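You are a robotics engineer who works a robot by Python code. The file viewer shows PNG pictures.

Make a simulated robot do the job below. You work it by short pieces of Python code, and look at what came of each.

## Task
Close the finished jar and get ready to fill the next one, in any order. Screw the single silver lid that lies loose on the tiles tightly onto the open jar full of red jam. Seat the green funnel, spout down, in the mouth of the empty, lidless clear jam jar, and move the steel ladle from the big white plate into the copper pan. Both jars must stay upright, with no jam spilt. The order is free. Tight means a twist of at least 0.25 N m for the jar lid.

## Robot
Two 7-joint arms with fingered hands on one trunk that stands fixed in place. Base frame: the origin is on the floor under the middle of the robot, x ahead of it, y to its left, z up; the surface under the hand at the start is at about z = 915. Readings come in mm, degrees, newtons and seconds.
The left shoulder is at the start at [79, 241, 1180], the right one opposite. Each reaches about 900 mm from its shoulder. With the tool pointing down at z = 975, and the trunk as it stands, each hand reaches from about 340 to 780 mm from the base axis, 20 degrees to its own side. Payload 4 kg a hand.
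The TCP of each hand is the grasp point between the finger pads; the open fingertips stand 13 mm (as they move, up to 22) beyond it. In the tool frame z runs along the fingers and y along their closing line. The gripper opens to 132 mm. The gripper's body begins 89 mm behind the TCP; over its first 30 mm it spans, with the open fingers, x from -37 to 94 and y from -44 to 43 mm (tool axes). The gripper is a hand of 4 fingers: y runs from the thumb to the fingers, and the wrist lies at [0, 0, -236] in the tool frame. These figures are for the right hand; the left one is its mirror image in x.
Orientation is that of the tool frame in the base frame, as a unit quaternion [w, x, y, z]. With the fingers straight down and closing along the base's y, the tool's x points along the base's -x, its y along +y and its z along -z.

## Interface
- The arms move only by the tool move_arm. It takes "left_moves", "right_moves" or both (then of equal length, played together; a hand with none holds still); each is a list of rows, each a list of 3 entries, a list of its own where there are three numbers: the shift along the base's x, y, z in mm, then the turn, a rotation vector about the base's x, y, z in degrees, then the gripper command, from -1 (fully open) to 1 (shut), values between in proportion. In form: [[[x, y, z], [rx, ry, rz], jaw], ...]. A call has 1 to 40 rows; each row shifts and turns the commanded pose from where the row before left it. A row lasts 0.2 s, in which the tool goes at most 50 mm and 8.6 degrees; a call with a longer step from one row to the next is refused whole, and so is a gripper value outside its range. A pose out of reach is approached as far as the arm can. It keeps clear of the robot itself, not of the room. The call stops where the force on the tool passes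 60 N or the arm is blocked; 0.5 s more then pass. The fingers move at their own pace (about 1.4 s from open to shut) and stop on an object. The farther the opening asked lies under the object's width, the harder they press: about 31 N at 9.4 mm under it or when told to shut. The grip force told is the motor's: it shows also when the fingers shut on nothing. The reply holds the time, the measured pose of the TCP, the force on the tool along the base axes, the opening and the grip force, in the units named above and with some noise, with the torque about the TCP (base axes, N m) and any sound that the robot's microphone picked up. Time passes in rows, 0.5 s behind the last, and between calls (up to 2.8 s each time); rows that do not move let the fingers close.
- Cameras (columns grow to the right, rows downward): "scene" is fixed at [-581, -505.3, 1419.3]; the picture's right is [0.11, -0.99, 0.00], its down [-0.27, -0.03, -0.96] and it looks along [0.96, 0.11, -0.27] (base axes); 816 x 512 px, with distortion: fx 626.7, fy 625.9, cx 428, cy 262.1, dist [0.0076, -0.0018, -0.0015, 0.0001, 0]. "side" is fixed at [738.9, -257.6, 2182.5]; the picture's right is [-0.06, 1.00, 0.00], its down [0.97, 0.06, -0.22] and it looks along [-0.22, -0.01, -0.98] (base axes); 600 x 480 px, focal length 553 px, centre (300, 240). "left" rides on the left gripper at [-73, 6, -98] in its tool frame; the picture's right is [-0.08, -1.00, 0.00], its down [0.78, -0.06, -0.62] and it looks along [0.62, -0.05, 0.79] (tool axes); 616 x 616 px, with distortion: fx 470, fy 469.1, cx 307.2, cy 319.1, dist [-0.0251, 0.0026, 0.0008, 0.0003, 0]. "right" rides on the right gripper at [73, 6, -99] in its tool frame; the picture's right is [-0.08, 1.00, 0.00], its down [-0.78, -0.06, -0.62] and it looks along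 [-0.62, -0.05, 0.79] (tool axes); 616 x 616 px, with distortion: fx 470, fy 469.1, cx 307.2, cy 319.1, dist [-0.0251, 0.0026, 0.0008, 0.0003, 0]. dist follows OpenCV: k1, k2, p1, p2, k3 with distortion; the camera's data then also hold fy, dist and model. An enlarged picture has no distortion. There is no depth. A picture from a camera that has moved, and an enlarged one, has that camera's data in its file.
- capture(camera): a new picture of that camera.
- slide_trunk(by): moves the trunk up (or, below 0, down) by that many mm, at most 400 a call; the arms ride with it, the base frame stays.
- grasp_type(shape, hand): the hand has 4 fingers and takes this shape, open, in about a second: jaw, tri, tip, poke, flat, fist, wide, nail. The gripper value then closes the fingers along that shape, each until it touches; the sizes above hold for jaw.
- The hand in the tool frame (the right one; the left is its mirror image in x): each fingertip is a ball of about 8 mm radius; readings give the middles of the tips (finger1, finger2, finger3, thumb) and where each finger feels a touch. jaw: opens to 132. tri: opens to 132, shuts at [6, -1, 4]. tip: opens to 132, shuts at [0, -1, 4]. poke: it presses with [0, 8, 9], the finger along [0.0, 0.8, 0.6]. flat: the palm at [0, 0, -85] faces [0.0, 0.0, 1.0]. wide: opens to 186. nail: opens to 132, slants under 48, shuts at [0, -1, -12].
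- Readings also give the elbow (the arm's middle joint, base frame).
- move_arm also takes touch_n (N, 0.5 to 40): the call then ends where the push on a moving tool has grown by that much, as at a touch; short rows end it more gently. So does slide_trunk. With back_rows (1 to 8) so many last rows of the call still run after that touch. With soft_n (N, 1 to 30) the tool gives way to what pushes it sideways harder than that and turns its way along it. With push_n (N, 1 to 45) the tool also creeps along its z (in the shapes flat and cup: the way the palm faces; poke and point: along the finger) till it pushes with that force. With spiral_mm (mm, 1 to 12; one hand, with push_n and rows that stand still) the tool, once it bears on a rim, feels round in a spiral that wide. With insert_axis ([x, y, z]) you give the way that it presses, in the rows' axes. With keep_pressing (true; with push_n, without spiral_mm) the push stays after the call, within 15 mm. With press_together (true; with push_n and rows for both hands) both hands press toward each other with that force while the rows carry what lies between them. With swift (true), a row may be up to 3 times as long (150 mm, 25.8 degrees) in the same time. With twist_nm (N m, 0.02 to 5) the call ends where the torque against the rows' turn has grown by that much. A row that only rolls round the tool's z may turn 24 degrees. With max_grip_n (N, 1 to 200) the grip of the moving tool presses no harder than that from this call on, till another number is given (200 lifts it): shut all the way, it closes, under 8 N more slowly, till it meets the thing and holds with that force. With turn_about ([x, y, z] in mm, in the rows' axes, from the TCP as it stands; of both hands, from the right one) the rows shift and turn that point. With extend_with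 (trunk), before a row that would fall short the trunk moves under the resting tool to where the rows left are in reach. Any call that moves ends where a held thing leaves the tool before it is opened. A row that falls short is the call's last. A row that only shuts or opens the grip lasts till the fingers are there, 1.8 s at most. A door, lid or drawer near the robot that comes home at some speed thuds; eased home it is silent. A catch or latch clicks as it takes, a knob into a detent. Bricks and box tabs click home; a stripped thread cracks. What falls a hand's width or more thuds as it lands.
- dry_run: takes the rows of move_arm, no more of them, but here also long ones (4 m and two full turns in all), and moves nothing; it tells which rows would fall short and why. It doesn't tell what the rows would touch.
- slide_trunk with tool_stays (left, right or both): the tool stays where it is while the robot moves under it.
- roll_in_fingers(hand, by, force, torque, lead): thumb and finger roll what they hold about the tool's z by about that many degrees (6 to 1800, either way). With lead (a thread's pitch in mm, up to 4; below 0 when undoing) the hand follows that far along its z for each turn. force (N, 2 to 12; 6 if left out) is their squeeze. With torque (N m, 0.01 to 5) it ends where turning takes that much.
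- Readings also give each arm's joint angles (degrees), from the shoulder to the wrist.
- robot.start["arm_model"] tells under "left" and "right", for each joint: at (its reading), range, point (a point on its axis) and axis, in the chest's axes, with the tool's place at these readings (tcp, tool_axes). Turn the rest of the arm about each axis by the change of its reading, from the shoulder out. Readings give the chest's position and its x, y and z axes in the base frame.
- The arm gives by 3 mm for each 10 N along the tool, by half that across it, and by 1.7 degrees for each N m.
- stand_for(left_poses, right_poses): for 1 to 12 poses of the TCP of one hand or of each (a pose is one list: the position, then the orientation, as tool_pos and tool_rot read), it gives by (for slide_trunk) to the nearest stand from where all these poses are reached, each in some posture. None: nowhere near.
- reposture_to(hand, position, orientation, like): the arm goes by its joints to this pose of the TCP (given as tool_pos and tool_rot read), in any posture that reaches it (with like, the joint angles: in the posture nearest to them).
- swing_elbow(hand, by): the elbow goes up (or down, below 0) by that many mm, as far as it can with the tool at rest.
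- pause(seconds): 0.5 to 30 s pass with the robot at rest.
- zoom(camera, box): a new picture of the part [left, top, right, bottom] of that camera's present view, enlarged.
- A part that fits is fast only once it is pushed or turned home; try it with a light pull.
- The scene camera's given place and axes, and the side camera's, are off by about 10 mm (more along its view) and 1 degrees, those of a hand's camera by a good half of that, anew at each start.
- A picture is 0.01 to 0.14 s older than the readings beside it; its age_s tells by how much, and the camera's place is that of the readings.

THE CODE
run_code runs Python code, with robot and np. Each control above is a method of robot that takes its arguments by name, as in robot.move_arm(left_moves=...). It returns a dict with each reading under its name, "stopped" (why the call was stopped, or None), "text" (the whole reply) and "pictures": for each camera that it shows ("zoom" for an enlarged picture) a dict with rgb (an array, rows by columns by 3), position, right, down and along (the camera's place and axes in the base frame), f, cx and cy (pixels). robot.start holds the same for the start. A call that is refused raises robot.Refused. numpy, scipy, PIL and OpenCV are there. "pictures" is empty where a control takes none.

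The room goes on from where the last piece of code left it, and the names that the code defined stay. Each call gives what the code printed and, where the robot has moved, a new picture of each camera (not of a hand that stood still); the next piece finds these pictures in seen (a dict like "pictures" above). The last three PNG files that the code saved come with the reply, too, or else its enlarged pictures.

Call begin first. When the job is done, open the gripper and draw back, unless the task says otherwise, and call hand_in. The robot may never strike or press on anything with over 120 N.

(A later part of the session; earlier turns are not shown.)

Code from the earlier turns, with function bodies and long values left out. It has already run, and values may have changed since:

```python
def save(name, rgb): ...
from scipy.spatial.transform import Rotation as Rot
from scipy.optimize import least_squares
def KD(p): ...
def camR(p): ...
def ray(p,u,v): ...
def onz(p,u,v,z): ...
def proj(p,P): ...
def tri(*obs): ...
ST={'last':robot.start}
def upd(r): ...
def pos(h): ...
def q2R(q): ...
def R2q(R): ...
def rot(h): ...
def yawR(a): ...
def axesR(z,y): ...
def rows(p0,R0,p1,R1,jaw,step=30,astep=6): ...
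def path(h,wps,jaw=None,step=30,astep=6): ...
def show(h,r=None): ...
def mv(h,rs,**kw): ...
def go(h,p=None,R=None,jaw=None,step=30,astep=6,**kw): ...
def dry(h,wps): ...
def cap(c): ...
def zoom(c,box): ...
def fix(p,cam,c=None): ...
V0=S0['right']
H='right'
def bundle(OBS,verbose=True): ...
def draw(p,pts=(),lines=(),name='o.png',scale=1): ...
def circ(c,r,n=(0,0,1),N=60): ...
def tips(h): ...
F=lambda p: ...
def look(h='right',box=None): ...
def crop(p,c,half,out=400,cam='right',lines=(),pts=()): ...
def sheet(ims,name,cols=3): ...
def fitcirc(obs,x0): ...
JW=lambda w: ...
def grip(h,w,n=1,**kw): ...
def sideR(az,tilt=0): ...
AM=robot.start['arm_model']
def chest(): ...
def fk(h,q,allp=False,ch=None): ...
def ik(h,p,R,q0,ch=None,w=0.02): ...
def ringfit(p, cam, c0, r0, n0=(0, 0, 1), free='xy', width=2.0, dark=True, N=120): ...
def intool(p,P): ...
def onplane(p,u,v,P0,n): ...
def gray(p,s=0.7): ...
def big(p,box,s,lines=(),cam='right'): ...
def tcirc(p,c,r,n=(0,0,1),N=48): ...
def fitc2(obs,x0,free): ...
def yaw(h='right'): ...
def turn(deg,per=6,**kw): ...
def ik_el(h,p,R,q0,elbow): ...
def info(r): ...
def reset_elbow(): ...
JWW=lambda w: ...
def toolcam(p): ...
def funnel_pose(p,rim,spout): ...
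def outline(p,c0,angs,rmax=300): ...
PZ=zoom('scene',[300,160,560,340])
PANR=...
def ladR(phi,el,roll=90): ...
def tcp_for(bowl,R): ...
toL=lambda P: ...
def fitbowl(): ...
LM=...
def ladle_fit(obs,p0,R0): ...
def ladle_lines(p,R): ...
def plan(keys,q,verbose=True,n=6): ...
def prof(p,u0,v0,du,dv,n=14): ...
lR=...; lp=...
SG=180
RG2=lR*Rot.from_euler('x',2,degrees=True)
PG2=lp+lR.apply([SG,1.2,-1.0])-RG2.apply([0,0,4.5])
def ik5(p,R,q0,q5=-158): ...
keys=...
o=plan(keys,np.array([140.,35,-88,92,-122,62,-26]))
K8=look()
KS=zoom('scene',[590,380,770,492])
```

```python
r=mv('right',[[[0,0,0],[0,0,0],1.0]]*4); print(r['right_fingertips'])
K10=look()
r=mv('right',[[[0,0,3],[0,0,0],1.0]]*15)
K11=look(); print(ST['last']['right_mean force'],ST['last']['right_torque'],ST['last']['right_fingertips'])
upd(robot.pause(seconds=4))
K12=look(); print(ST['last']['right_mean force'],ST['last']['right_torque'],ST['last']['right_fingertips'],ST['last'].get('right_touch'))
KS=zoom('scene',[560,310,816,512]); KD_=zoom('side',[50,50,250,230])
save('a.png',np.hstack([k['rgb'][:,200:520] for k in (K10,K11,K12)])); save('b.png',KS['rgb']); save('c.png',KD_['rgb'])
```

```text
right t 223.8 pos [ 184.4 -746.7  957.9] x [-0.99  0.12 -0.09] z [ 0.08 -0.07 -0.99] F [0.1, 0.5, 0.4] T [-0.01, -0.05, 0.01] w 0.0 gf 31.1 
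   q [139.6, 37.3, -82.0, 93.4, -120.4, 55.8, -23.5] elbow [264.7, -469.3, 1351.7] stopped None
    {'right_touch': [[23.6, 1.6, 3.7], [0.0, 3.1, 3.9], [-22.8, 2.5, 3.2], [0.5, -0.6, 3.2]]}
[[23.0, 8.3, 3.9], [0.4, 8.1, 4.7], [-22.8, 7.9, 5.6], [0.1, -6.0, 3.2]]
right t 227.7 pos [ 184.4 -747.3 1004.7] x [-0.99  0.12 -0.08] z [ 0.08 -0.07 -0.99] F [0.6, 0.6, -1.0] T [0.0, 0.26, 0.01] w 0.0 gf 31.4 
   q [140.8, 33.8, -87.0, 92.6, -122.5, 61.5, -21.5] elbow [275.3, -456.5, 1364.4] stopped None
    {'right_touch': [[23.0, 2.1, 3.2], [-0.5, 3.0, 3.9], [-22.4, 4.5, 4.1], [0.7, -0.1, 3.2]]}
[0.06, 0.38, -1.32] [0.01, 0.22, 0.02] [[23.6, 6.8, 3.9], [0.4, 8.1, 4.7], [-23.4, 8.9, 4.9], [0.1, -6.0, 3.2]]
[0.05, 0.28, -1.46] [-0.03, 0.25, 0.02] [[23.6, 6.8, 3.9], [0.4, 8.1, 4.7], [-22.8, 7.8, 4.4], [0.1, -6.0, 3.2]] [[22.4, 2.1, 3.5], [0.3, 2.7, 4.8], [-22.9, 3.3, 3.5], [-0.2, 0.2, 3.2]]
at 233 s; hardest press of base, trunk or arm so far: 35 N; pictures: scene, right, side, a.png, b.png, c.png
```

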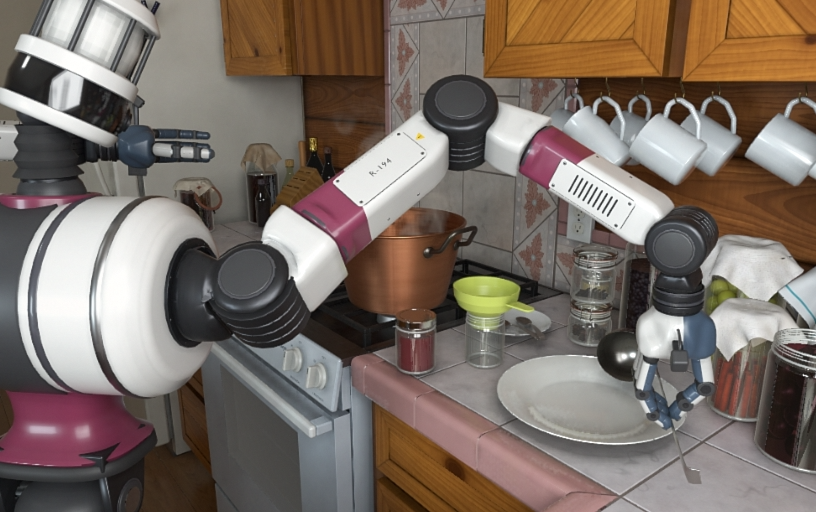

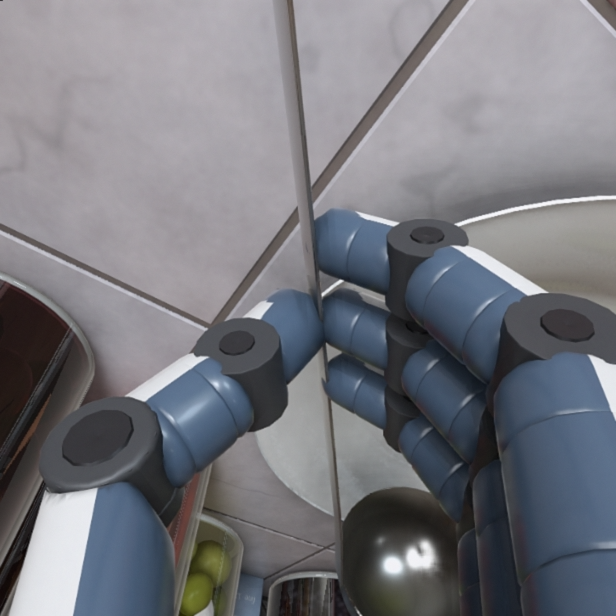

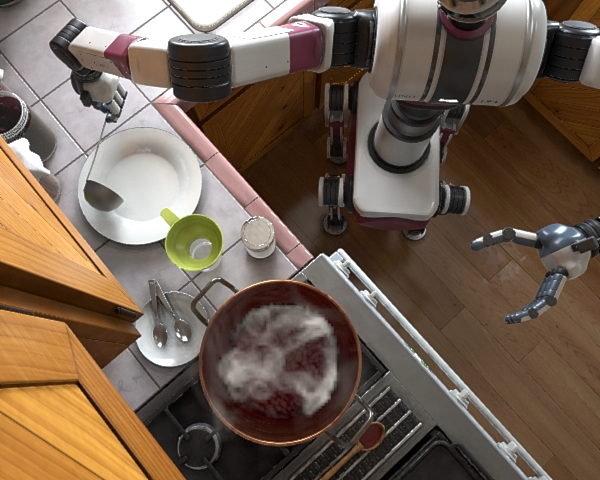

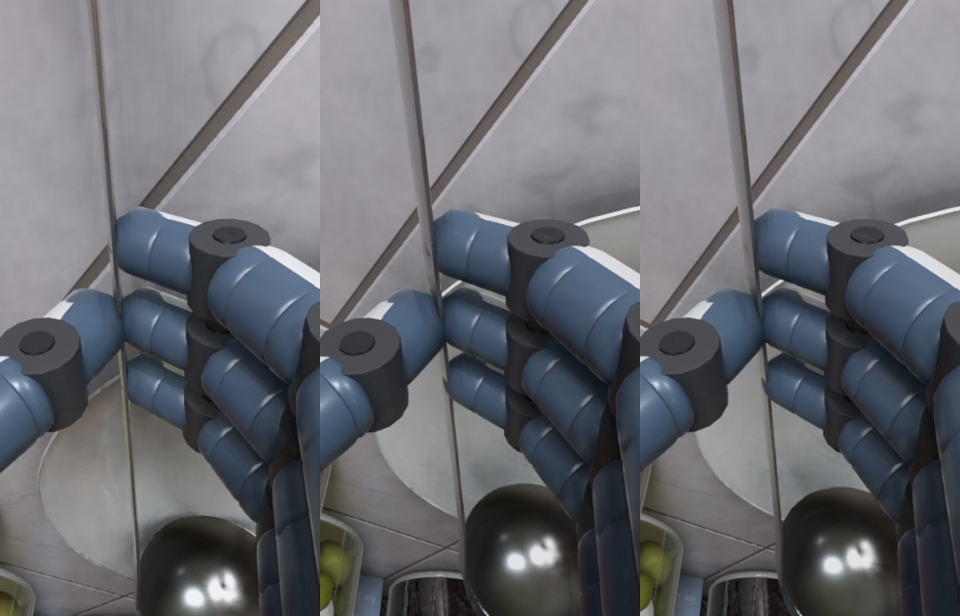

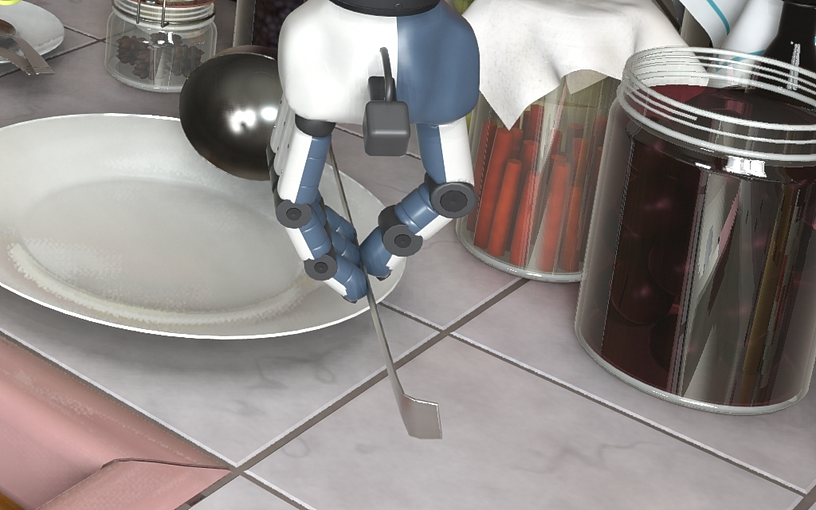

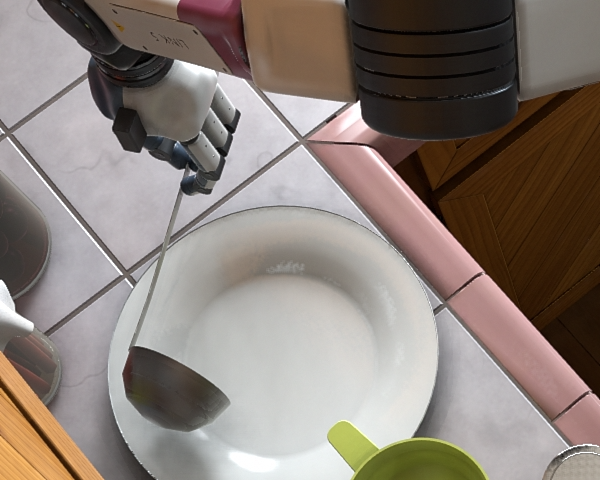

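```python
qk,qs,qd=fix(K12,H),fix(KS,'scene'),fix(KD_,'side')
t,R=K12['tool']
def ladle_fit2(obs,p0,R0,t,R,sg=SG):
    def res(x):
        Rr=Rot.from_rotvec(x[3:]/100)*R0; pp=p0+x[:3]; out=[]
        for q,k,uv,w in obs:
            P=pp+Rr.apply(LM[k]); out+=list(w*(proj(q,P)[0]-uv)*np.linalg.norm(P-q['position'])/q['f'])
        g=Rr.inv().apply(t+R.apply([0,1,4])-pp)
        return np.r_[out,(g-[179.5,0,0])*[1,1,0.5],0.01*x]
    s=least_squares(res,np.zeros(6)); print('res',s.fun[:-6].round(1)); return p0+s.x[:3],Rot.from_rotvec(s.x[3:]/100)*R0
lp2,lR2=ladle_fit2([(qs,'tipT',(438,404),1),(qs,'tipB',(441,438),1),(qs,'bendT',(403,393),1),(qs,'bowl',(249,116),.5),(qd,'jT',(132,347),.5),(qk,'jT',(342,562),.3),(qd,'bowl',(181,374),.5)],lp+[0,0,30],lR,t,R)
REL=R.inv()*lR2; RELp=R.inv().apply(lp2-t); BOWL=RELp+REL.apply(LM['bowl'])
print('rel',np.degrees(REL.as_rotvec()),'BOWL',BOWL,'world',t+R.apply(BOWL),'tips',lR2.inv().apply(tips('right')-lp2))
draw(qk,[],ladle_lines(lp2,lR2),'a.png'); draw(qs,[],ladle_lines(lp2,lR2),'b.png'); draw(qd,[],ladle_lines(lp2,lR2),'c.png')
b0=t+R.apply(BOWL)
keys=[(b0,173,-5,-4),((365,-720,1040),176,18,0),((345,-650,1100),200,22,0),((335,-460,1115),255,22,-5),((395,-290,1130),310,24,-20),((470,-280,1200),350,32,-18),((560,-310,1215),360,42,-12),((640,-335,1205),360,46,-8),((665,-343,1110),360,42,-3),((675,-343,1007),360,33,0)]
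o=plan(keys,np.array(ST['last']['right_joint angles']))
r=dry('right',[(p,R) for p,R,q,err in o[2::3]])
```

```text
res [-0.4 -1.6 -0.3  2.8  0.4 -1.3 -0.7  0.8 -0.7  1.6  0.4  2.8  0.1  0.7 -1.6  0.7 -1.2]
rel [ 6.41  4.04 -1.57] BOWL [-186.68   48.16   21.96] world [ 376.78 -724.6   995.31] tips [[201.33   7.18  -1.47]
 [178.11   7.83  -2.42]
 [155.01   6.78  -4.28]
 [178.25  -6.35  -2.34]]
[176.  18.   0.] tcp [ 191. -756. 1119.] q [ 131.   31.  -95.   70. -140.   85.   -7.] err 0.0 el [ 306. -446. 1339.] wr [ 264. -761. 1343.] cab 54
[200.  22.   0.] tcp [ 207. -752. 1190.] q [ 136.   24.  -97.   71. -147.   82.  -27.] err 0.0 el [ 309. -406. 1377.] wr [ 290. -721. 1410.] cab 68
[255.  22.  -5.] tcp [ 337. -630. 1209.] q [ 150.   -7.  -80.  101. -145.   59.  -69.] err 0.0 el [ 290. -226. 1451.] wr [ 340. -539. 1427.] cab 137
[310.  24. -20.] tcp [ 524. -385. 1240.] q [ 170.  -22.  -46.  108. -128.   56. -105.] err 0.0 el [ 193. -134. 1486.] wr [ 404. -368. 1443.] cab 166
[350.  32. -18.] tcp [ 614. -266. 1329.] q [ 169.  -15.  -33.   83. -129.   68. -121.] err 0.0 el [ 203. -170. 1493.] wr [ 484. -317. 1520.] cab 222
[360.  42. -12.] tcp [ 678. -267. 1363.] q [ 164.  -11.  -32.   71. -128.   64. -126.] err 0.0 el [ 235. -192. 1483.] wr [ 523. -317. 1535.] cab 176
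[360.  46.  -8.] tcp [ 749. -290. 1359.] q [ 153.   -7.  -34.   55. -128.   60. -122.] err 0.0 el [ 291. -214. 1450.] wr [ 581. -323. 1522.] cab 84
[360.  42.  -3.] tcp [ 787. -296. 1253.] q [ 144.  -10.  -34.   58. -128.   52. -122.] err 0.0 el [ 331. -201. 1412.] wr [ 630. -308. 1429.] cab 37
[360.  33.   0.] tcp [ 820. -295. 1127.] q [ 128.   -9.  -37.   46. -132.   53. -114.] err 0.0 el [ 385. -207. 1335.] wr [ 691. -295. 1325.] cab -1
right hand would fall short: row 8, 9, 10, 11, 12, 13, 14, 15, 16 (row 8: the arm would meet the robot's body; short by 110.0 mm and 22.0 degrees; another posture of the arm reaches the last pose; with extend_with the robot looks for a place from which the rows are in reach)
right fingertips at the last pose, as now bent (base frame): [[842.0, -302.0, 1136.0], [823.0, -303.0, 1123.0], [803.0, -303.0, 1110.0], [822.0, -289.0, 1124.0]]
at 233 s; hardest press of base, trunk or arm so far: 35 N; pictures: scene, side, a.png, b.png, c.png
```

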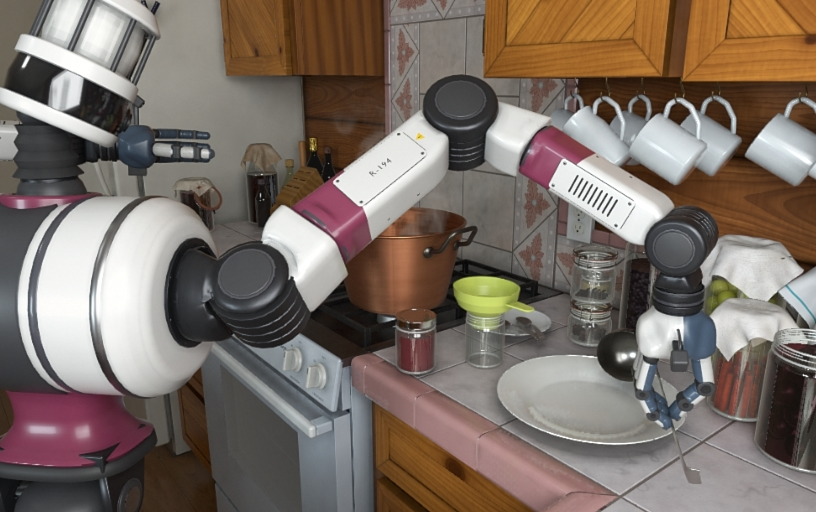

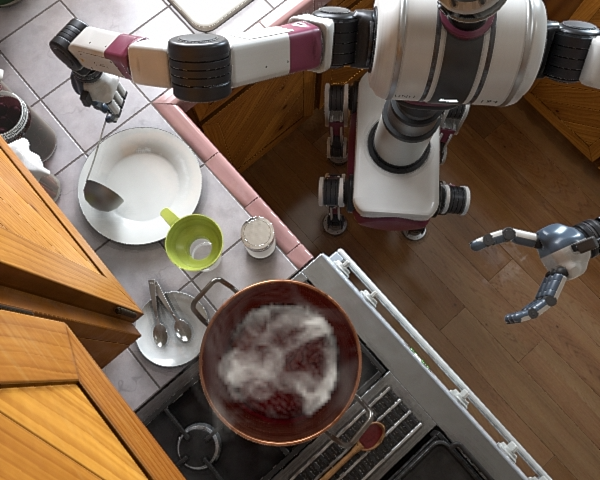

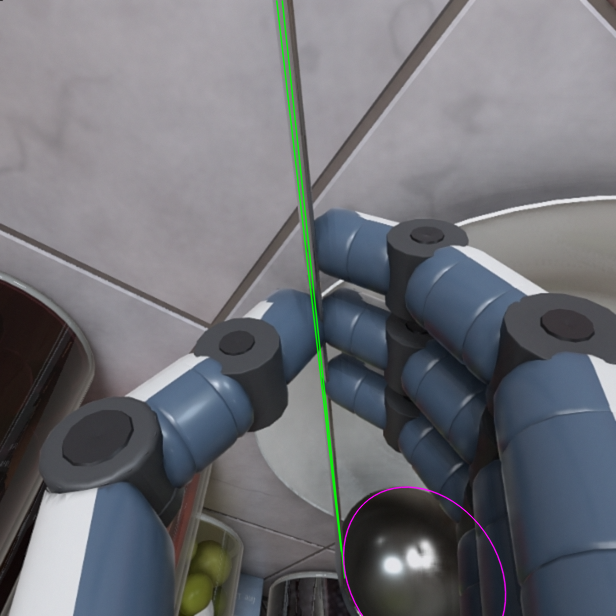

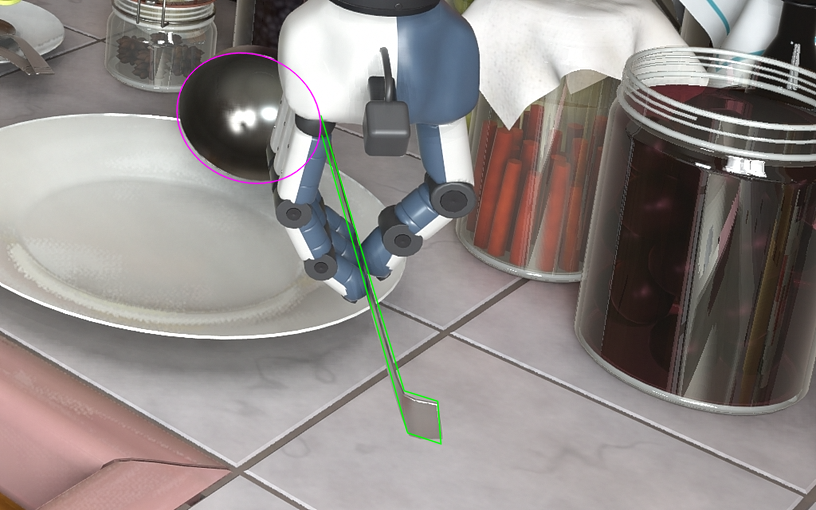

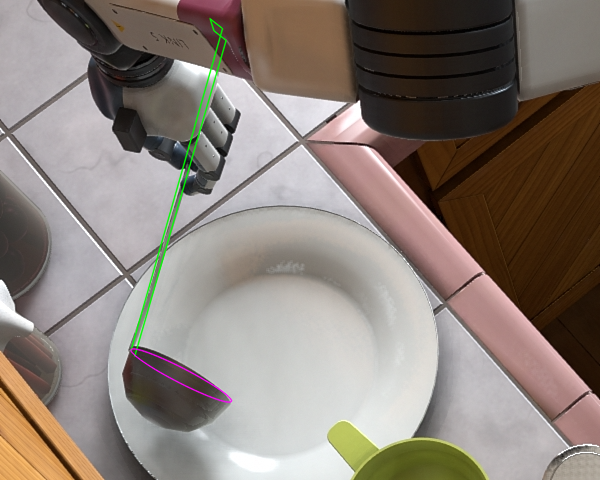

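```python
def trial(keys,verbose=True):
    o=plan(keys,np.array(ST['last']['right_joint angles']),verbose)
    r=robot.dry_run(right_moves=path('right',[(p,R) for p,R,q,err in o[1::2]],step=400,astep=45)); print(r['text'].split('\n')[0]); return o
for rl in (-5,-18):
    keys=[(b0,173,-5,-4),((360,-715,1040),176,18,0),((350,-620,1100),205,20,0),((375,-480,1110),255,20,rl*0.4),((455,-335,1150),310,20,rl),((515,-315,1215),350,28,rl),((600,-330,1215),360,42,rl*0.7),((645,-338,1200),360,47,rl*.5),((665,-343,1110),360,42,rl*0.2),((675,-343,1007),360,33,0)]
    o=trial(keys)
```

```text
[176.  18.   0.] tcp [ 186. -751. 1119.] q [ 131.   31.  -96.   72. -140.   85.   -8.] err 0.0 el [ 308. -442. 1342.] wr [ 259. -756. 1343.] cab 64
[205.  20.   0.] tcp [ 218. -735. 1184.] q [ 138.   19.  -96.   77. -147.   79.  -32.] err 0.0 el [ 314. -384. 1387.] wr [ 291. -701. 1407.] cab 87
[255.  20.  -2.] tcp [ 377. -654. 1196.] q [ 144.   -1.  -79.   89. -145.   65.  -63.] err 0.0 el [ 316. -265. 1429.] wr [ 390. -574. 1418.] cab 72
[310.  20.  -5.] tcp [ 597. -433. 1238.] q [ 150.  -15.  -54.   79. -139.   69.  -87.] err 0.0 el [ 293. -173. 1441.] wr [ 530. -385. 1460.] cab 41
[350.  28.  -5.] tcp [ 673. -296. 1326.] q [ 155.  -14.  -41.   61. -137.   74. -108.] err 0.0 el [ 278. -176. 1454.] wr [ 561. -297. 1534.] cab 131
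[360.   42.   -3.5] tcp [ 722. -283. 1358.] q [ 155.  -12.  -37.   60. -131.   62. -119.] err 0.0 el [ 276. -187. 1457.] wr [ 564. -298. 1534.] cab 115
[360.   47.   -2.5] tcp [ 755. -291. 1353.] q [ 152.  -11.  -36.   58. -129.   56. -120.] err 0.0 el [ 291. -192. 1447.] wr [ 582. -301. 1514.] cab 79
[360.  42.  -1.] tcp [ 788. -295. 1252.] q [ 143.  -11.  -35.   58. -129.   51. -120.] err 0.0 el [ 331. -193. 1410.] wr [ 630. -299. 1428.] cab 36
[360.  33.   0.] tcp [ 820. -295. 1127.] q [ 128.   -9.  -37.   46. -132.   53. -114.] err 0.0 el [ 385. -207. 1335.] wr [ 691. -295. 1325.] cab -1
every row is in reach
[176.  18.   0.] tcp [ 186. -751. 1119.] q [ 131.   31.  -96.   72. -140.   85.   -8.] err 0.0 el [ 308. -442. 1342.] wr [ 259. -756. 1343.] cab 64
[205.  20.   0.] tcp [ 218. -735. 1184.] q [ 138.   19.  -96.   77. -147.   79.  -32.] err 0.0 el [ 314. -384. 1387.] wr [ 291. -701. 1407.] cab 87
[255.   20.   -7.2] tcp [ 376. -652. 1200.] q [ 148.   -2.  -78.   93. -143.   60.  -67.] err 0.0 el [ 300. -257. 1444.] wr [ 368. -567. 1420.] cab 76
[310.  20. -18.] tcp [ 590. -435. 1247.] q [ 159.  -10.  -48.   86. -134.   63.  -96.] err 0.0 el [ 256. -202. 1472.] wr [ 484. -423. 1459.] cab 47
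[350.  28. -18.] tcp [ 668. -302. 1334.] q [ 157.   -6.  -35.   61. -134.   76. -113.] err 0.0 el [ 269. -225. 1467.] wr [ 551. -356. 1533.] cab 121
[360.   42.  -12.6] tcp [ 717. -288. 1364.] q [ 156.   -5.  -32.   57. -131.   66. -123.] err 0.0 el [ 275. -226. 1463.] wr [ 563. -339. 1535.] cab 116
[360.  47.  -9.] tcp [ 751. -294. 1356.] q [ 154.   -6.  -32.   57. -129.   58. -124.] err 0.0 el [ 288. -222. 1453.] wr [ 580. -331. 1516.] cab 80
[360.   42.   -3.6] tcp [ 787. -296. 1253.] q [ 144.   -9.  -33.   58. -130.   51. -122.] err 0.0 el [ 329. -206. 1414.] wr [ 629. -311. 1429.] cab 37
[360.  33.   0.] tcp [ 820. -295. 1127.] q [ 128.   -8.  -36.   46. -133.   52. -114.] err 0.0 el [ 385. -209. 1337.] wr [ 691. -295. 1325.] cab -1
every row is in reach
at 233 s; hardest press of base, trunk or arm so far: 35 N; pictures: scene, side
```

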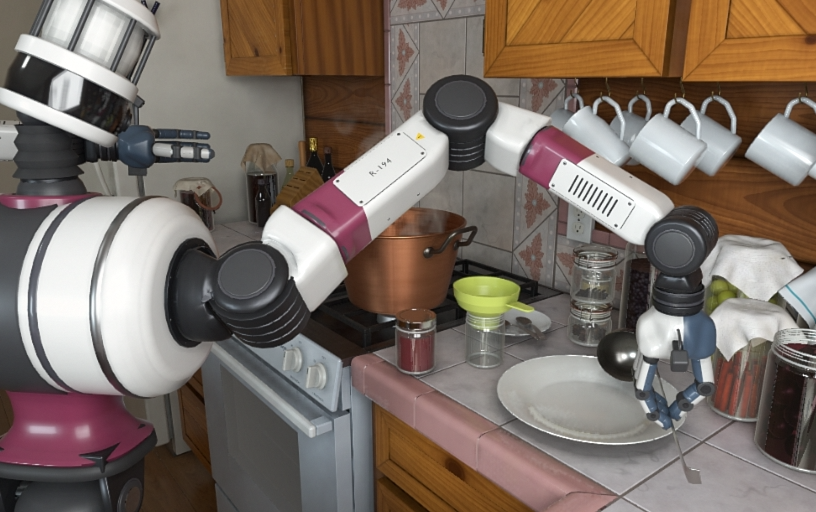

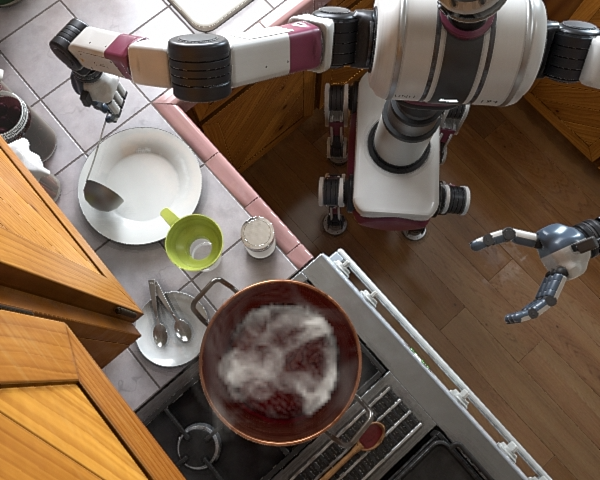

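```python
from scipy.interpolate import PchipInterpolator
def cur_key():
    R=rot('right'); M=R.as_matrix(); e_=M[:,0]
    phi=np.degrees(np.arctan2(e_[1],e_[0])); el=np.degrees(np.arcsin(e_[2]))
    M0=ladR(phi,el,0).as_matrix(); M9=ladR(phi,el,90).as_matrix()
    roll=np.degrees(np.arctan2(M[:,1]@M9[:,1],M[:,1]@M0[:,1]))
    return pos('right')+R.apply(BOWL),phi,el,roll
def key_rows(keys,n,jaw=1.0):
    k0=list(cur_key()); k0[1]+=360*round((keys[0][1]-k0[1])/360)
    A=np.array([[*k[0],*k[1:]] for k in [k0]+list(keys)],float)
    d=np.r_[0,np.cumsum(np.linalg.norm(np.diff(A,axis=0)*[1,1,1,3,3,2],axis=1))]; f=PchipInterpolator(d/d[-1],A)
    s=np.linspace(0,1,n+1); s=0.5*s+0.5*(3*s**2-2*s**3) if n<8 else np.r_[0,np.cumsum(np.minimum(1,np.minimum(np.arange(1,n+1),np.arange(n,0,-1))/4))]; s=s/s[-1]
    P=[(tcp_for(a[:3],ladR(*a[3:])),ladR(*a[3:])) for a in f(s)]
    return [[(p1-p0).tolist(),np.degrees((R1*R0.inv()).as_rotvec()).tolist(),jaw] for (p0,R0),(p1,R1) in zip(P[:-1],P[1:])]
def run_keys(keys,n,**kw):
    rs=key_rows(keys,n); print('max step',max(np.linalg.norm(x[0]) for x in rs).round(1),max(np.linalg.norm(x[1]) for x in rs).round(1))
    d=robot.dry_run(right_moves=rs)['text'].split('\n')[0]; print(d)
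    if 'every row' not in d: return None
    r=mv('right',rs,**kw); print(info(r),[np.round(x,1) for x in cur_key()]); return r
r=run_keys([keys[1],keys[2],keys[3]],40)
K13=look(); print(ST['last']['right_mean force'],ST['last']['right_torque'])
```

```text
max step 19.5 4.3
every row is in reach
right t 241.0 pos [ 375.8 -650.7 1197.6] x [-0.25 -0.91  0.34] z [ 0.03 -0.35 -0.93] F [0.0, -0.2, -1.7] T [-0.22, 0.0, -0.04] w 0.0 gf 30.8 
   q [145.6, -2.7, -80.5, 93.1, -139.4, 62.6, -68.9] elbow [310.3, -258.3, 1434.4] stopped None
    {'right_touch': [[22.7, 1.9, 3.5], [-0.3, 2.1, 3.4], [-23.0, 2.0, 2.7], [0.1, 0.3, 3.3]]}
["right joints allow a turn about the tool's z of: [260.0, -120.0]"] [array([ 376.4, -478.3, 1108.7]), np.float64(-105.3), np.float64(19.6), np.float64(-7.3)]
[-0.05, 0.17, -1.48] [-0.2, 0.01, -0.01]
at 242 s; hardest press of base, trunk or arm so far: 35 N; pictures: scene, right, side
```

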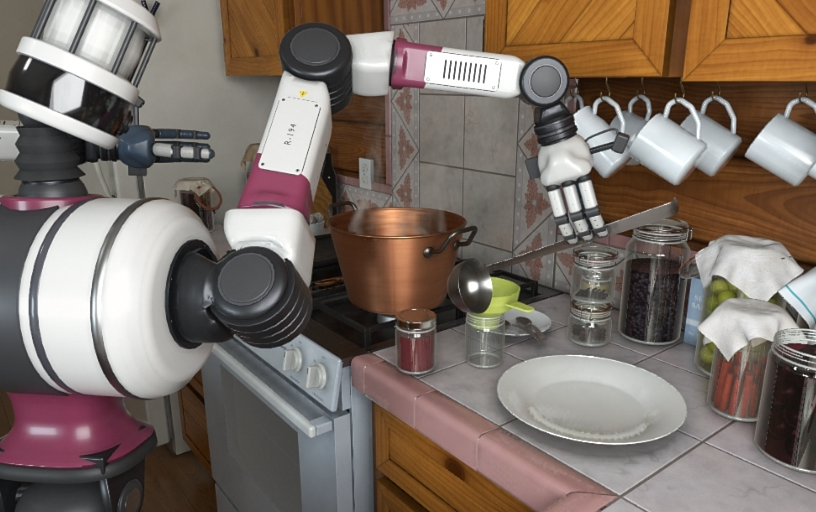

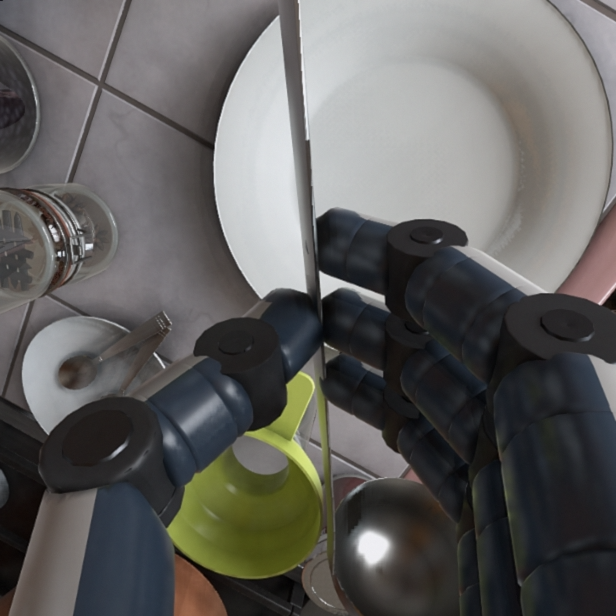

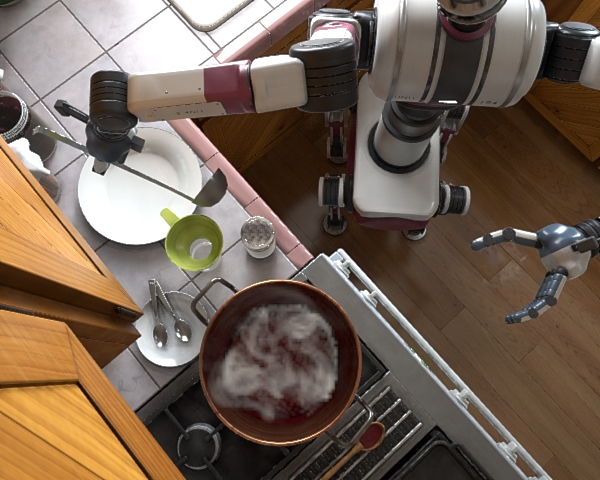

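```python
KS=zoom('scene',[430,140,700,330])
t,R=K13['tool']
draw(fix(KS,'scene'),[],ladle_lines(t+R.apply(RELp),R*REL),'a.png')
r=run_keys([((450,-335,1165),310,22,-18),((505,-315,1220),350,30,-18)],36)
K14=look(); print(ST['last']['right_mean force'],ST['last']['right_torque'])
t,R=K14['tool']; KS=zoom('scene',[290,60,560,300]); draw(fix(KS,'scene'),[],ladle_lines(t+R.apply(RELp),R*REL),'b.png')
KL=cap('left'); draw(fix(KL,'left'),[],ladle_lines(t+R.apply(RELp),R*REL)+[circ(PANR[:3],PANR[3])],'c.png')
```

```text
max step 15.6 3.4
every row is in reach
right t 249.0 pos [ 653.3 -301.5 1347.3] x [ 0.85 -0.14  0.5 ] z [ 0.52  0.23 -0.82] F [-0.5, 0.3, -2.6] T [0.0, -0.19, -0.01] w 0.0 gf 31.0 
   q [159.0, -9.6, -41.1, 64.8, -126.9, 77.9, -117.7] elbow [260.6, -203.5, 1468.5] stopped None
    {'right_touch': [[23.0, 1.5, 3.8], [-1.0, 1.4, 2.8], [-22.7, 2.2, 2.9], [0.0, -1.7, 4.7]]}
["right joints allow a turn about the tool's z of: [240.0, -70.0]"] [array([ 505.4, -316.1, 1222.5]), np.float64(-9.6), np.float64(30.2), np.float64(-18.0)]
[0.27, 0.08, -1.66] [-0.03, -0.15, -0.03]
at 250 s; hardest press of base, trunk or arm so far: 35 N; pictures: scene, right, side, a.png, b.png, c.png
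```

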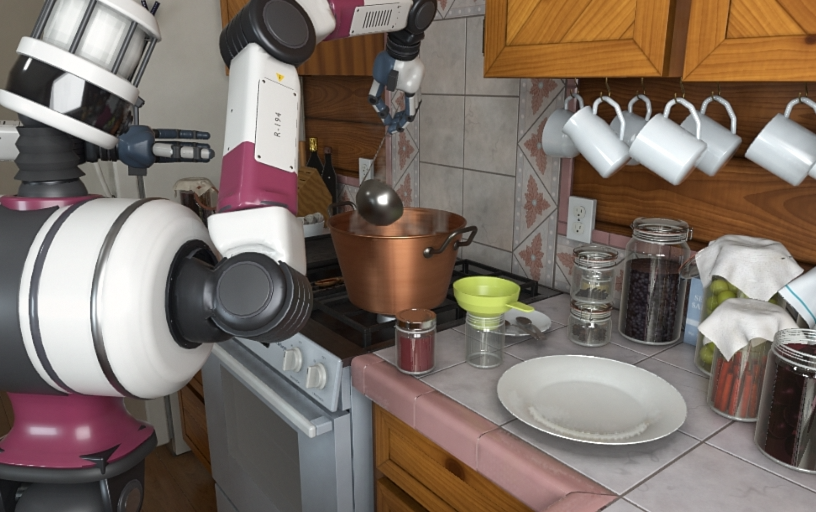

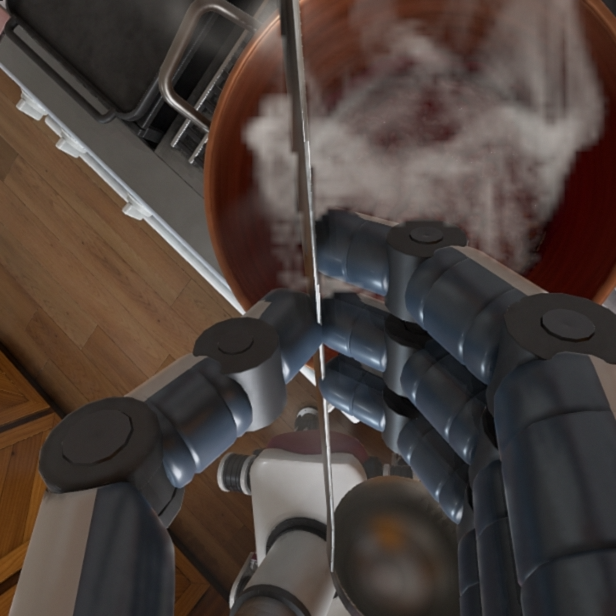

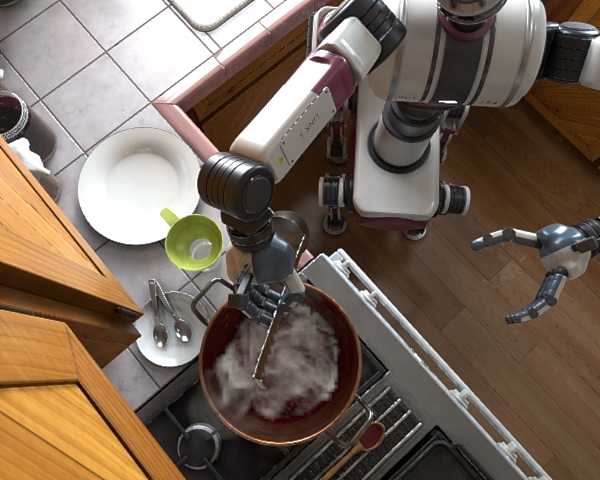

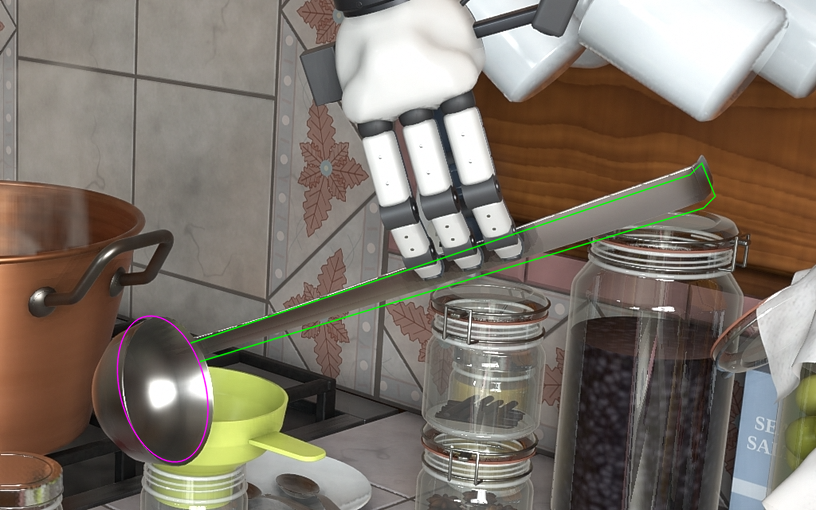

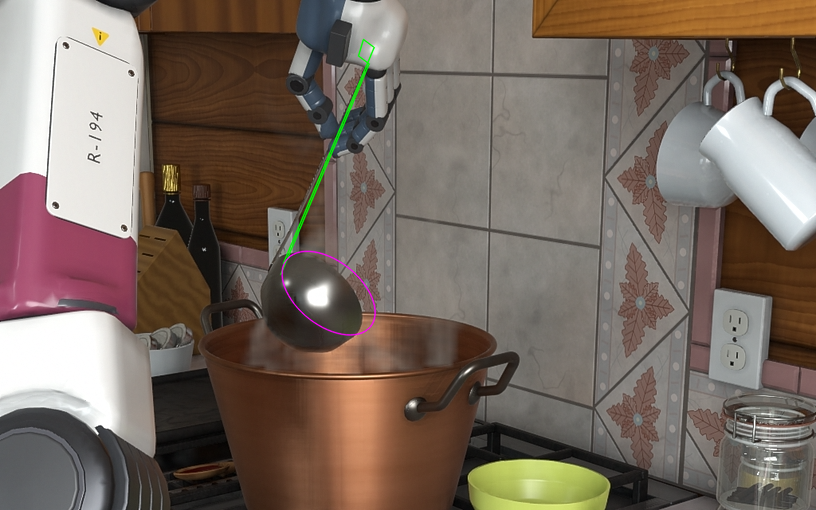

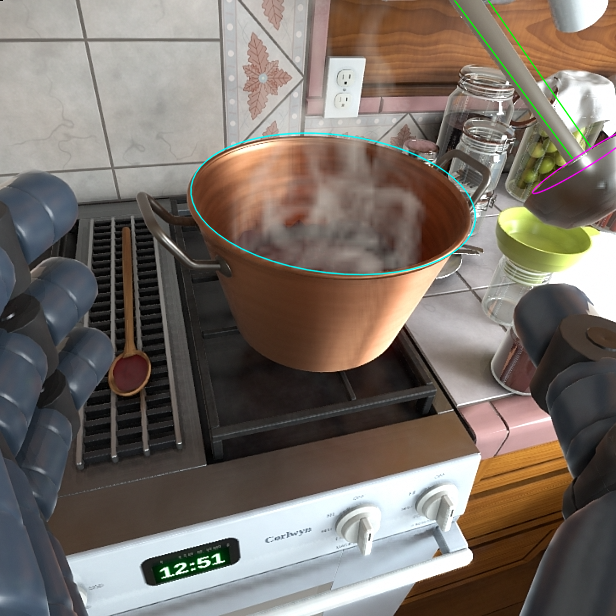

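```python
r=run_keys([((600,-328,1218),358,43,-13),((648,-335,1200),360,47,-9),((668,-338,1130),360,44,-4)],30)
K15=look(); print(ST['last']['right_mean force'],ST['last']['right_torque'])
t,R=K15['tool']; LL=ladle_lines(t+R.apply(RELp),R*REL)
KS=zoom('scene',[290,100,530,310]); draw(fix(KS,'scene'),[],LL,'a.png')
KL=zoom('left',[170,0,500,330]); draw(fix(KL,'left'),[],LL+[circ(PANR[:3],PANR[3])],'b.png')
KD_=zoom('side',[170,255,400,480]); draw(fix(KD_,'side'),[],LL+[circ(PANR[:3],PANR[3])],'c.png')
```

```text
max step 12.0 1.4
every row is in reach
right t 256.1 pos [ 785.4 -292.3 1277.4] x [ 0.72 -0.    0.69] z [ 0.69  0.07 -0.72] F [-0.3, -0.1, -1.6] T [0.03, -0.13, 0.02] w 0.0 gf 31.4 
   q [143.5, -11.4, -39.2, 57.0, -122.0, 54.3, -123.8] elbow [328.6, -189.8, 1410.7] stopped None
    {'right_touch': [[22.8, 1.6, 4.2], [0.0, 2.1, 3.5], [-22.7, 1.8, 2.9], [0.3, -1.4, 4.9]]}
["right joints allow a turn about the tool's z of: [230.0, -60.0]"] [array([ 668.4, -338.7, 1129.8]), np.float64(-0.1), np.float64(43.9), np.float64(-3.9)]
[-0.29, 0.1, -1.47] [0.0, -0.12, 0.0]
at 257 s; hardest press of base, trunk or arm so far: 35 N; pictures: scene, right, side, a.png, b.png, c.png
```

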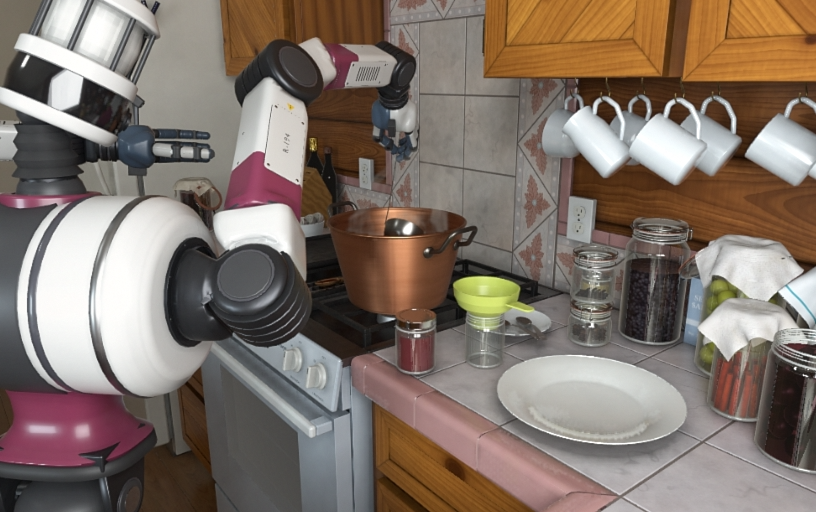

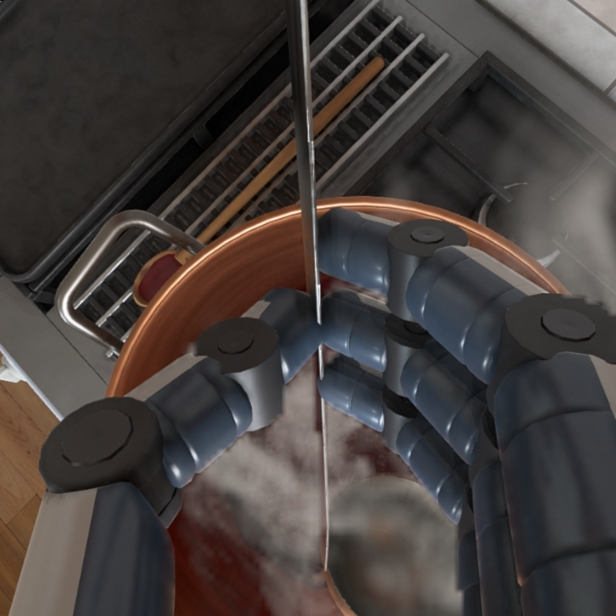

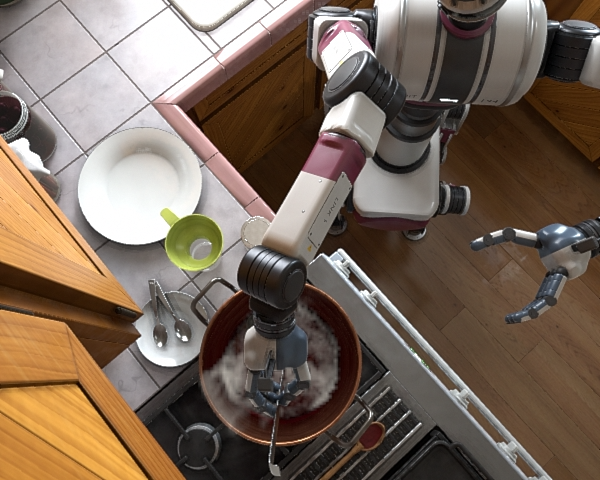

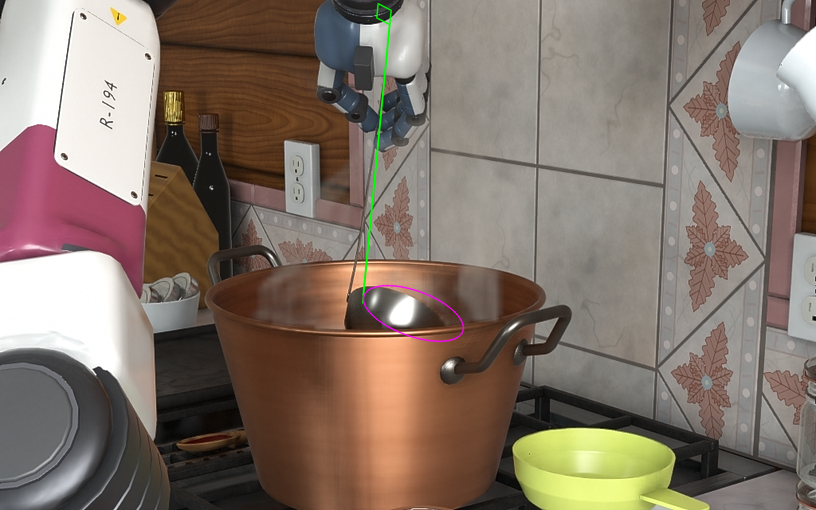

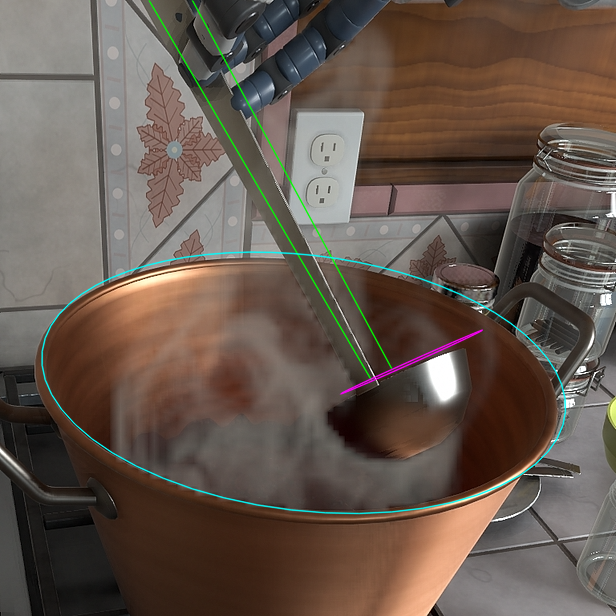

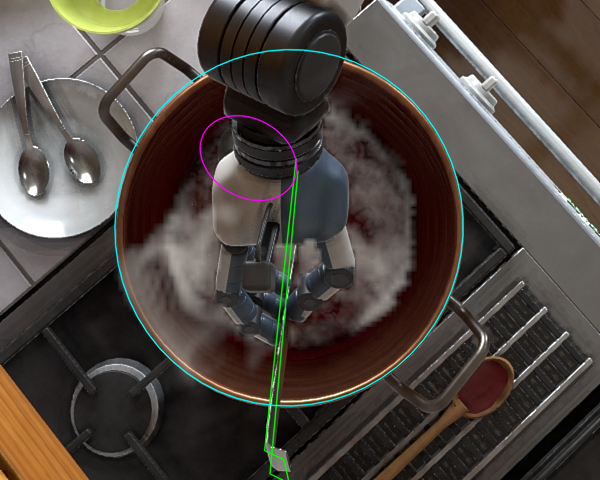

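```python
P2=fitc2([(K15,H,[(107,395),(150,303),(200,250),(260,212),(330,196),(400,199),(480,224),(545,270)]),(K14,H,[(204,195),(214,115),(248,42),(222,280)]),(PZ,'scene',[(114,178),(513,176)]),(V0,H,[(383,400),(480,474),(530,296)])],PANR,[0,1,2,3])
qk,qs,ql,qd=fix(K15,H),fix(KS,'scene'),fix(KL,'left'),fix(KD_,'side')
off=np.array([-4,6])
LM['topmid']=np.array([235,0,-9.7])
lp3,lR3=ladle_fit2([(qk,'jT',(326,570),1),(qs,'jT',(348,296),.4),(ql,'jT',np.array([378,383])-off,.5),(ql,'bowl',np.array([397,379])-off,.5),(qs,'bowl',(397,320),.3),(qd,'bendT',(266,447),.5)],t+R.apply(RELp),R*REL,t,R)
REL=R.inv()*lR3; RELp=R.inv().apply(lp3-t); BOWL=RELp+REL.apply(LM['bowl'])
print('rel',np.degrees(REL.as_rotvec()),'BOWL',BOWL,'world',t+R.apply(BOWL),'tips',lR3.inv().apply(tips('right')-lp3))
LL=ladle_lines(lp3,lR3)+[circ(P2[:3],P2[3],N=200)]
draw(qk,[],LL,'a.png'); draw(ql,[],LL,'b.png')
def clear(p,R,PC=P2):
    lp_=p+R.apply(RELp); lR_=R*REL; bc=lp_+lR_.apply(LM['bowl'])
    rimc=circ([PC[0],PC[1],PC[2]],PC[3]-3.5,N=720)
    pts=np.array([lp_+lR_.apply([s,0,6.8+s*3.8/306]) for s in np.arange(120,300,1.)])
    D=np.linalg.norm(pts[:,None]-rimc[None],axis=2); i,j=np.unravel_index(D.argmin(),D.shape)
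    sgn=np.sign((pts[i]-rimc[j])@lR_.apply([0,0,-1]))
    rad=np.linalg.norm(bc[:2]-PC[:2]); wall=(105+(bc[2]-961)*np.tan(np.radians(12.5))-rad)*np.cos(np.radians(12.5))-45
    tp=p+R.apply(np.array(ST['last']['right_fingertips'])); ft=np.linalg.norm(tp[:,None]-rimc[None],axis=2).min(1)-11.5
    return dict(bowl=bc.round(0),wall=round(wall,1),rim=round(sgn*D.min()-3.5,1),s=120+i,tips=ft.round(0))
for el in (30,32,34,36,38):
    Rr=ladR(360,el,0); print(el,tcp_for((675,-335,1007),Rr).round(0),clear(tcp_for((675,-335,1007),Rr),Rr))
```

```text
[ 723.29 -299.32 1133.07  151.02] rms 0.87
res [ 0.6 -0.3  0.7  0.1  0.4  0.5  1.   0.6  0.6 -0.8 -2.9 -0.3 -0.4  2.7 -1.1]
rel [6.13 4.85 1.26] BOWL [-189.78   36.79   23.65] world [ 667.2  -327.66 1126.73] tips [[202.8    8.03  -0.87]
 [179.68   9.07  -2.62]
 [155.67   8.08  -3.72]
 [179.14  -5.09  -1.53]]
30 [ 828. -298. 1122.] {'bowl': array([ 675., -335., 1007.]), 'wall': np.float64(8.8), 'rim': np.float64(-2.9), 's': np.int64(221), 'tips': array([ 9., 32., 55., 32.])}
32 [ 823. -298. 1128.] {'bowl': array([ 675., -335., 1007.]), 'wall': np.float64(8.8), 'rim': np.float64(5.2), 's': np.int64(221), 'tips': array([14., 34., 57., 34.])}
34 [ 819. -298. 1133.] {'bowl': array([ 675., -335., 1007.]), 'wall': np.float64(8.8), 'rim': np.float64(13.3), 's': np.int64(220), 'tips': array([20., 37., 59., 38.])}
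36 [ 815. -298. 1138.] {'bowl': array([ 675., -335., 1007.]), 'wall': np.float64(8.8), 'rim': np.float64(21.3), 's': np.int64(219), 'tips': array([26., 42., 62., 42.])}
38 [ 810. -298. 1142.] {'bowl': array([ 675., -335., 1007.]), 'wall': np.float64(8.8), 'rim': np.float64(29.4), 's': np.int64(218), 'tips': array([33., 47., 65., 47.])}
at 257 s; hardest press of base, trunk or arm so far: 35 N; pictures: a.png, b.png
```

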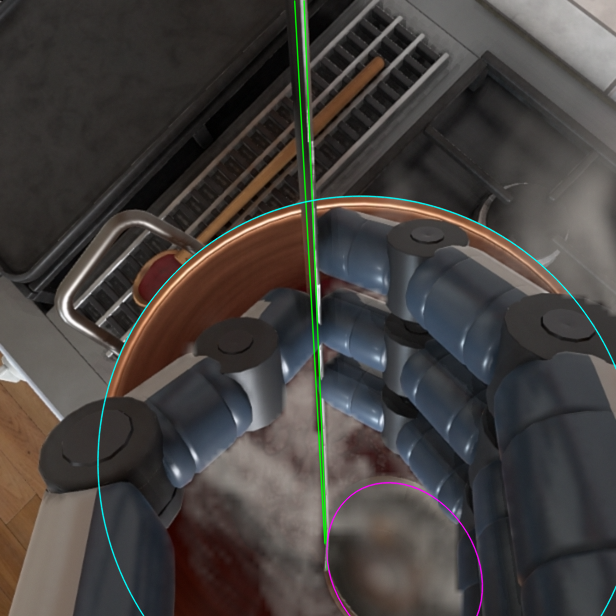

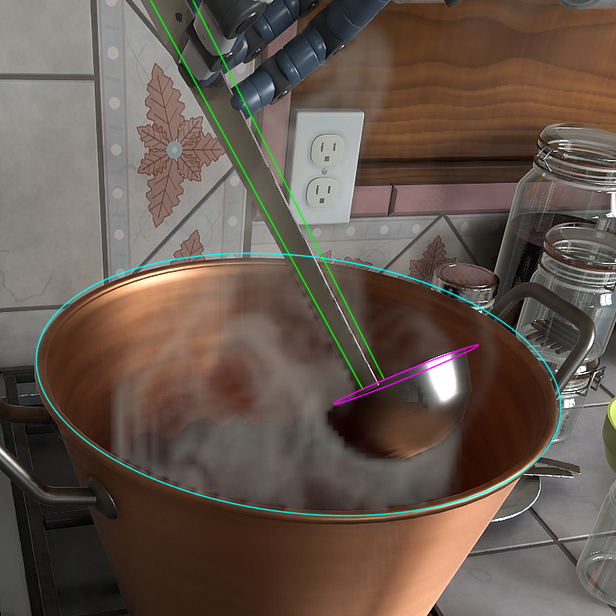

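```python
r=run_keys([((678,-334,1080),360,37,0)],12)
def mean(sec=1.0):
    r=upd(robot.pause(seconds=sec)); print('   z',pos('right')[2],'bowl',cur_key()[0].round(0),'meanF',r['right_mean force'],'T',r['right_torque'],info(r)); return np.array(r['right_mean force'])
mean()
r=run_keys([((678,-334,1035),360,35.5,0)],14,touch_n=2)
f=mean()
K16=look()
KL=zoom('left',[170,0,500,330]); save('b.png',KL['rgb'])
```

```text
max step 7.9 0.9
every row is in reach
right t 259.4 pos [ 813.9 -296.8 1212.9] x [0.8 0.  0.6] z [ 0.6  0.  -0.8] F [0.4, -0.1, -2.0] T [0.0, -0.12, 0.02] w 0.0 gf 30.7 
   q [131.9, -9.5, -43.6, 43.6, -126.4, 58.6, -114.4] elbow [369.4, -203.6, 1360.8] stopped None
    {'right_touch': [[23.1, 1.8, 4.1], [0.7, 2.5, 2.8], [-23.6, 2.5, 3.1], [-0.1, -1.1, 4.2]]}
["right joints allow a turn about the tool's z of: [290.0, -60.0]"] [array([ 677.2, -334.1, 1079.3]), np.float64(0.2), np.float64(37.2), np.float64(-0.0)]
   z 1212.5 bowl [ 677. -334. 1079.] meanF [0.25, -0.11, -1.3] T [0.05, -0.13, -0.02] []
max step 4.4 0.1
every row is in reach
right t 263.5 pos [ 817.7 -296.9 1164.8] x [0.81 0.   0.58] z [ 0.58  0.   -0.81] F [-1.1, 0.4, -0.8] T [0.04, -0.11, 0.0] w 0.0 gf 30.4 
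   q [129.1, -10.2, -42.7, 46.4, -125.2, 55.4, -116.2] elbow [376.9, -202.6, 1343.7] stopped None
    {'right_touch': [[22.7, 2.5, 4.1], [-0.1, 1.8, 3.2], [-23.5, 2.0, 2.5], [-0.4, -0.9, 4.5]]}
["right joints allow a turn about the tool's z of: [290.0, -60.0]"] [array([ 677.1, -333.7, 1035.2]), np.float64(0.0), np.float64(35.5), np.float64(-0.2)]
   z 1164.3 bowl [ 677. -334. 1035.] meanF [-0.17, 0.21, -1.19] T [0.03, -0.15, 0.02] []
at 265 s; hardest press of base, trunk or arm so far: 35 N; pictures: scene, right, side, b.png
```

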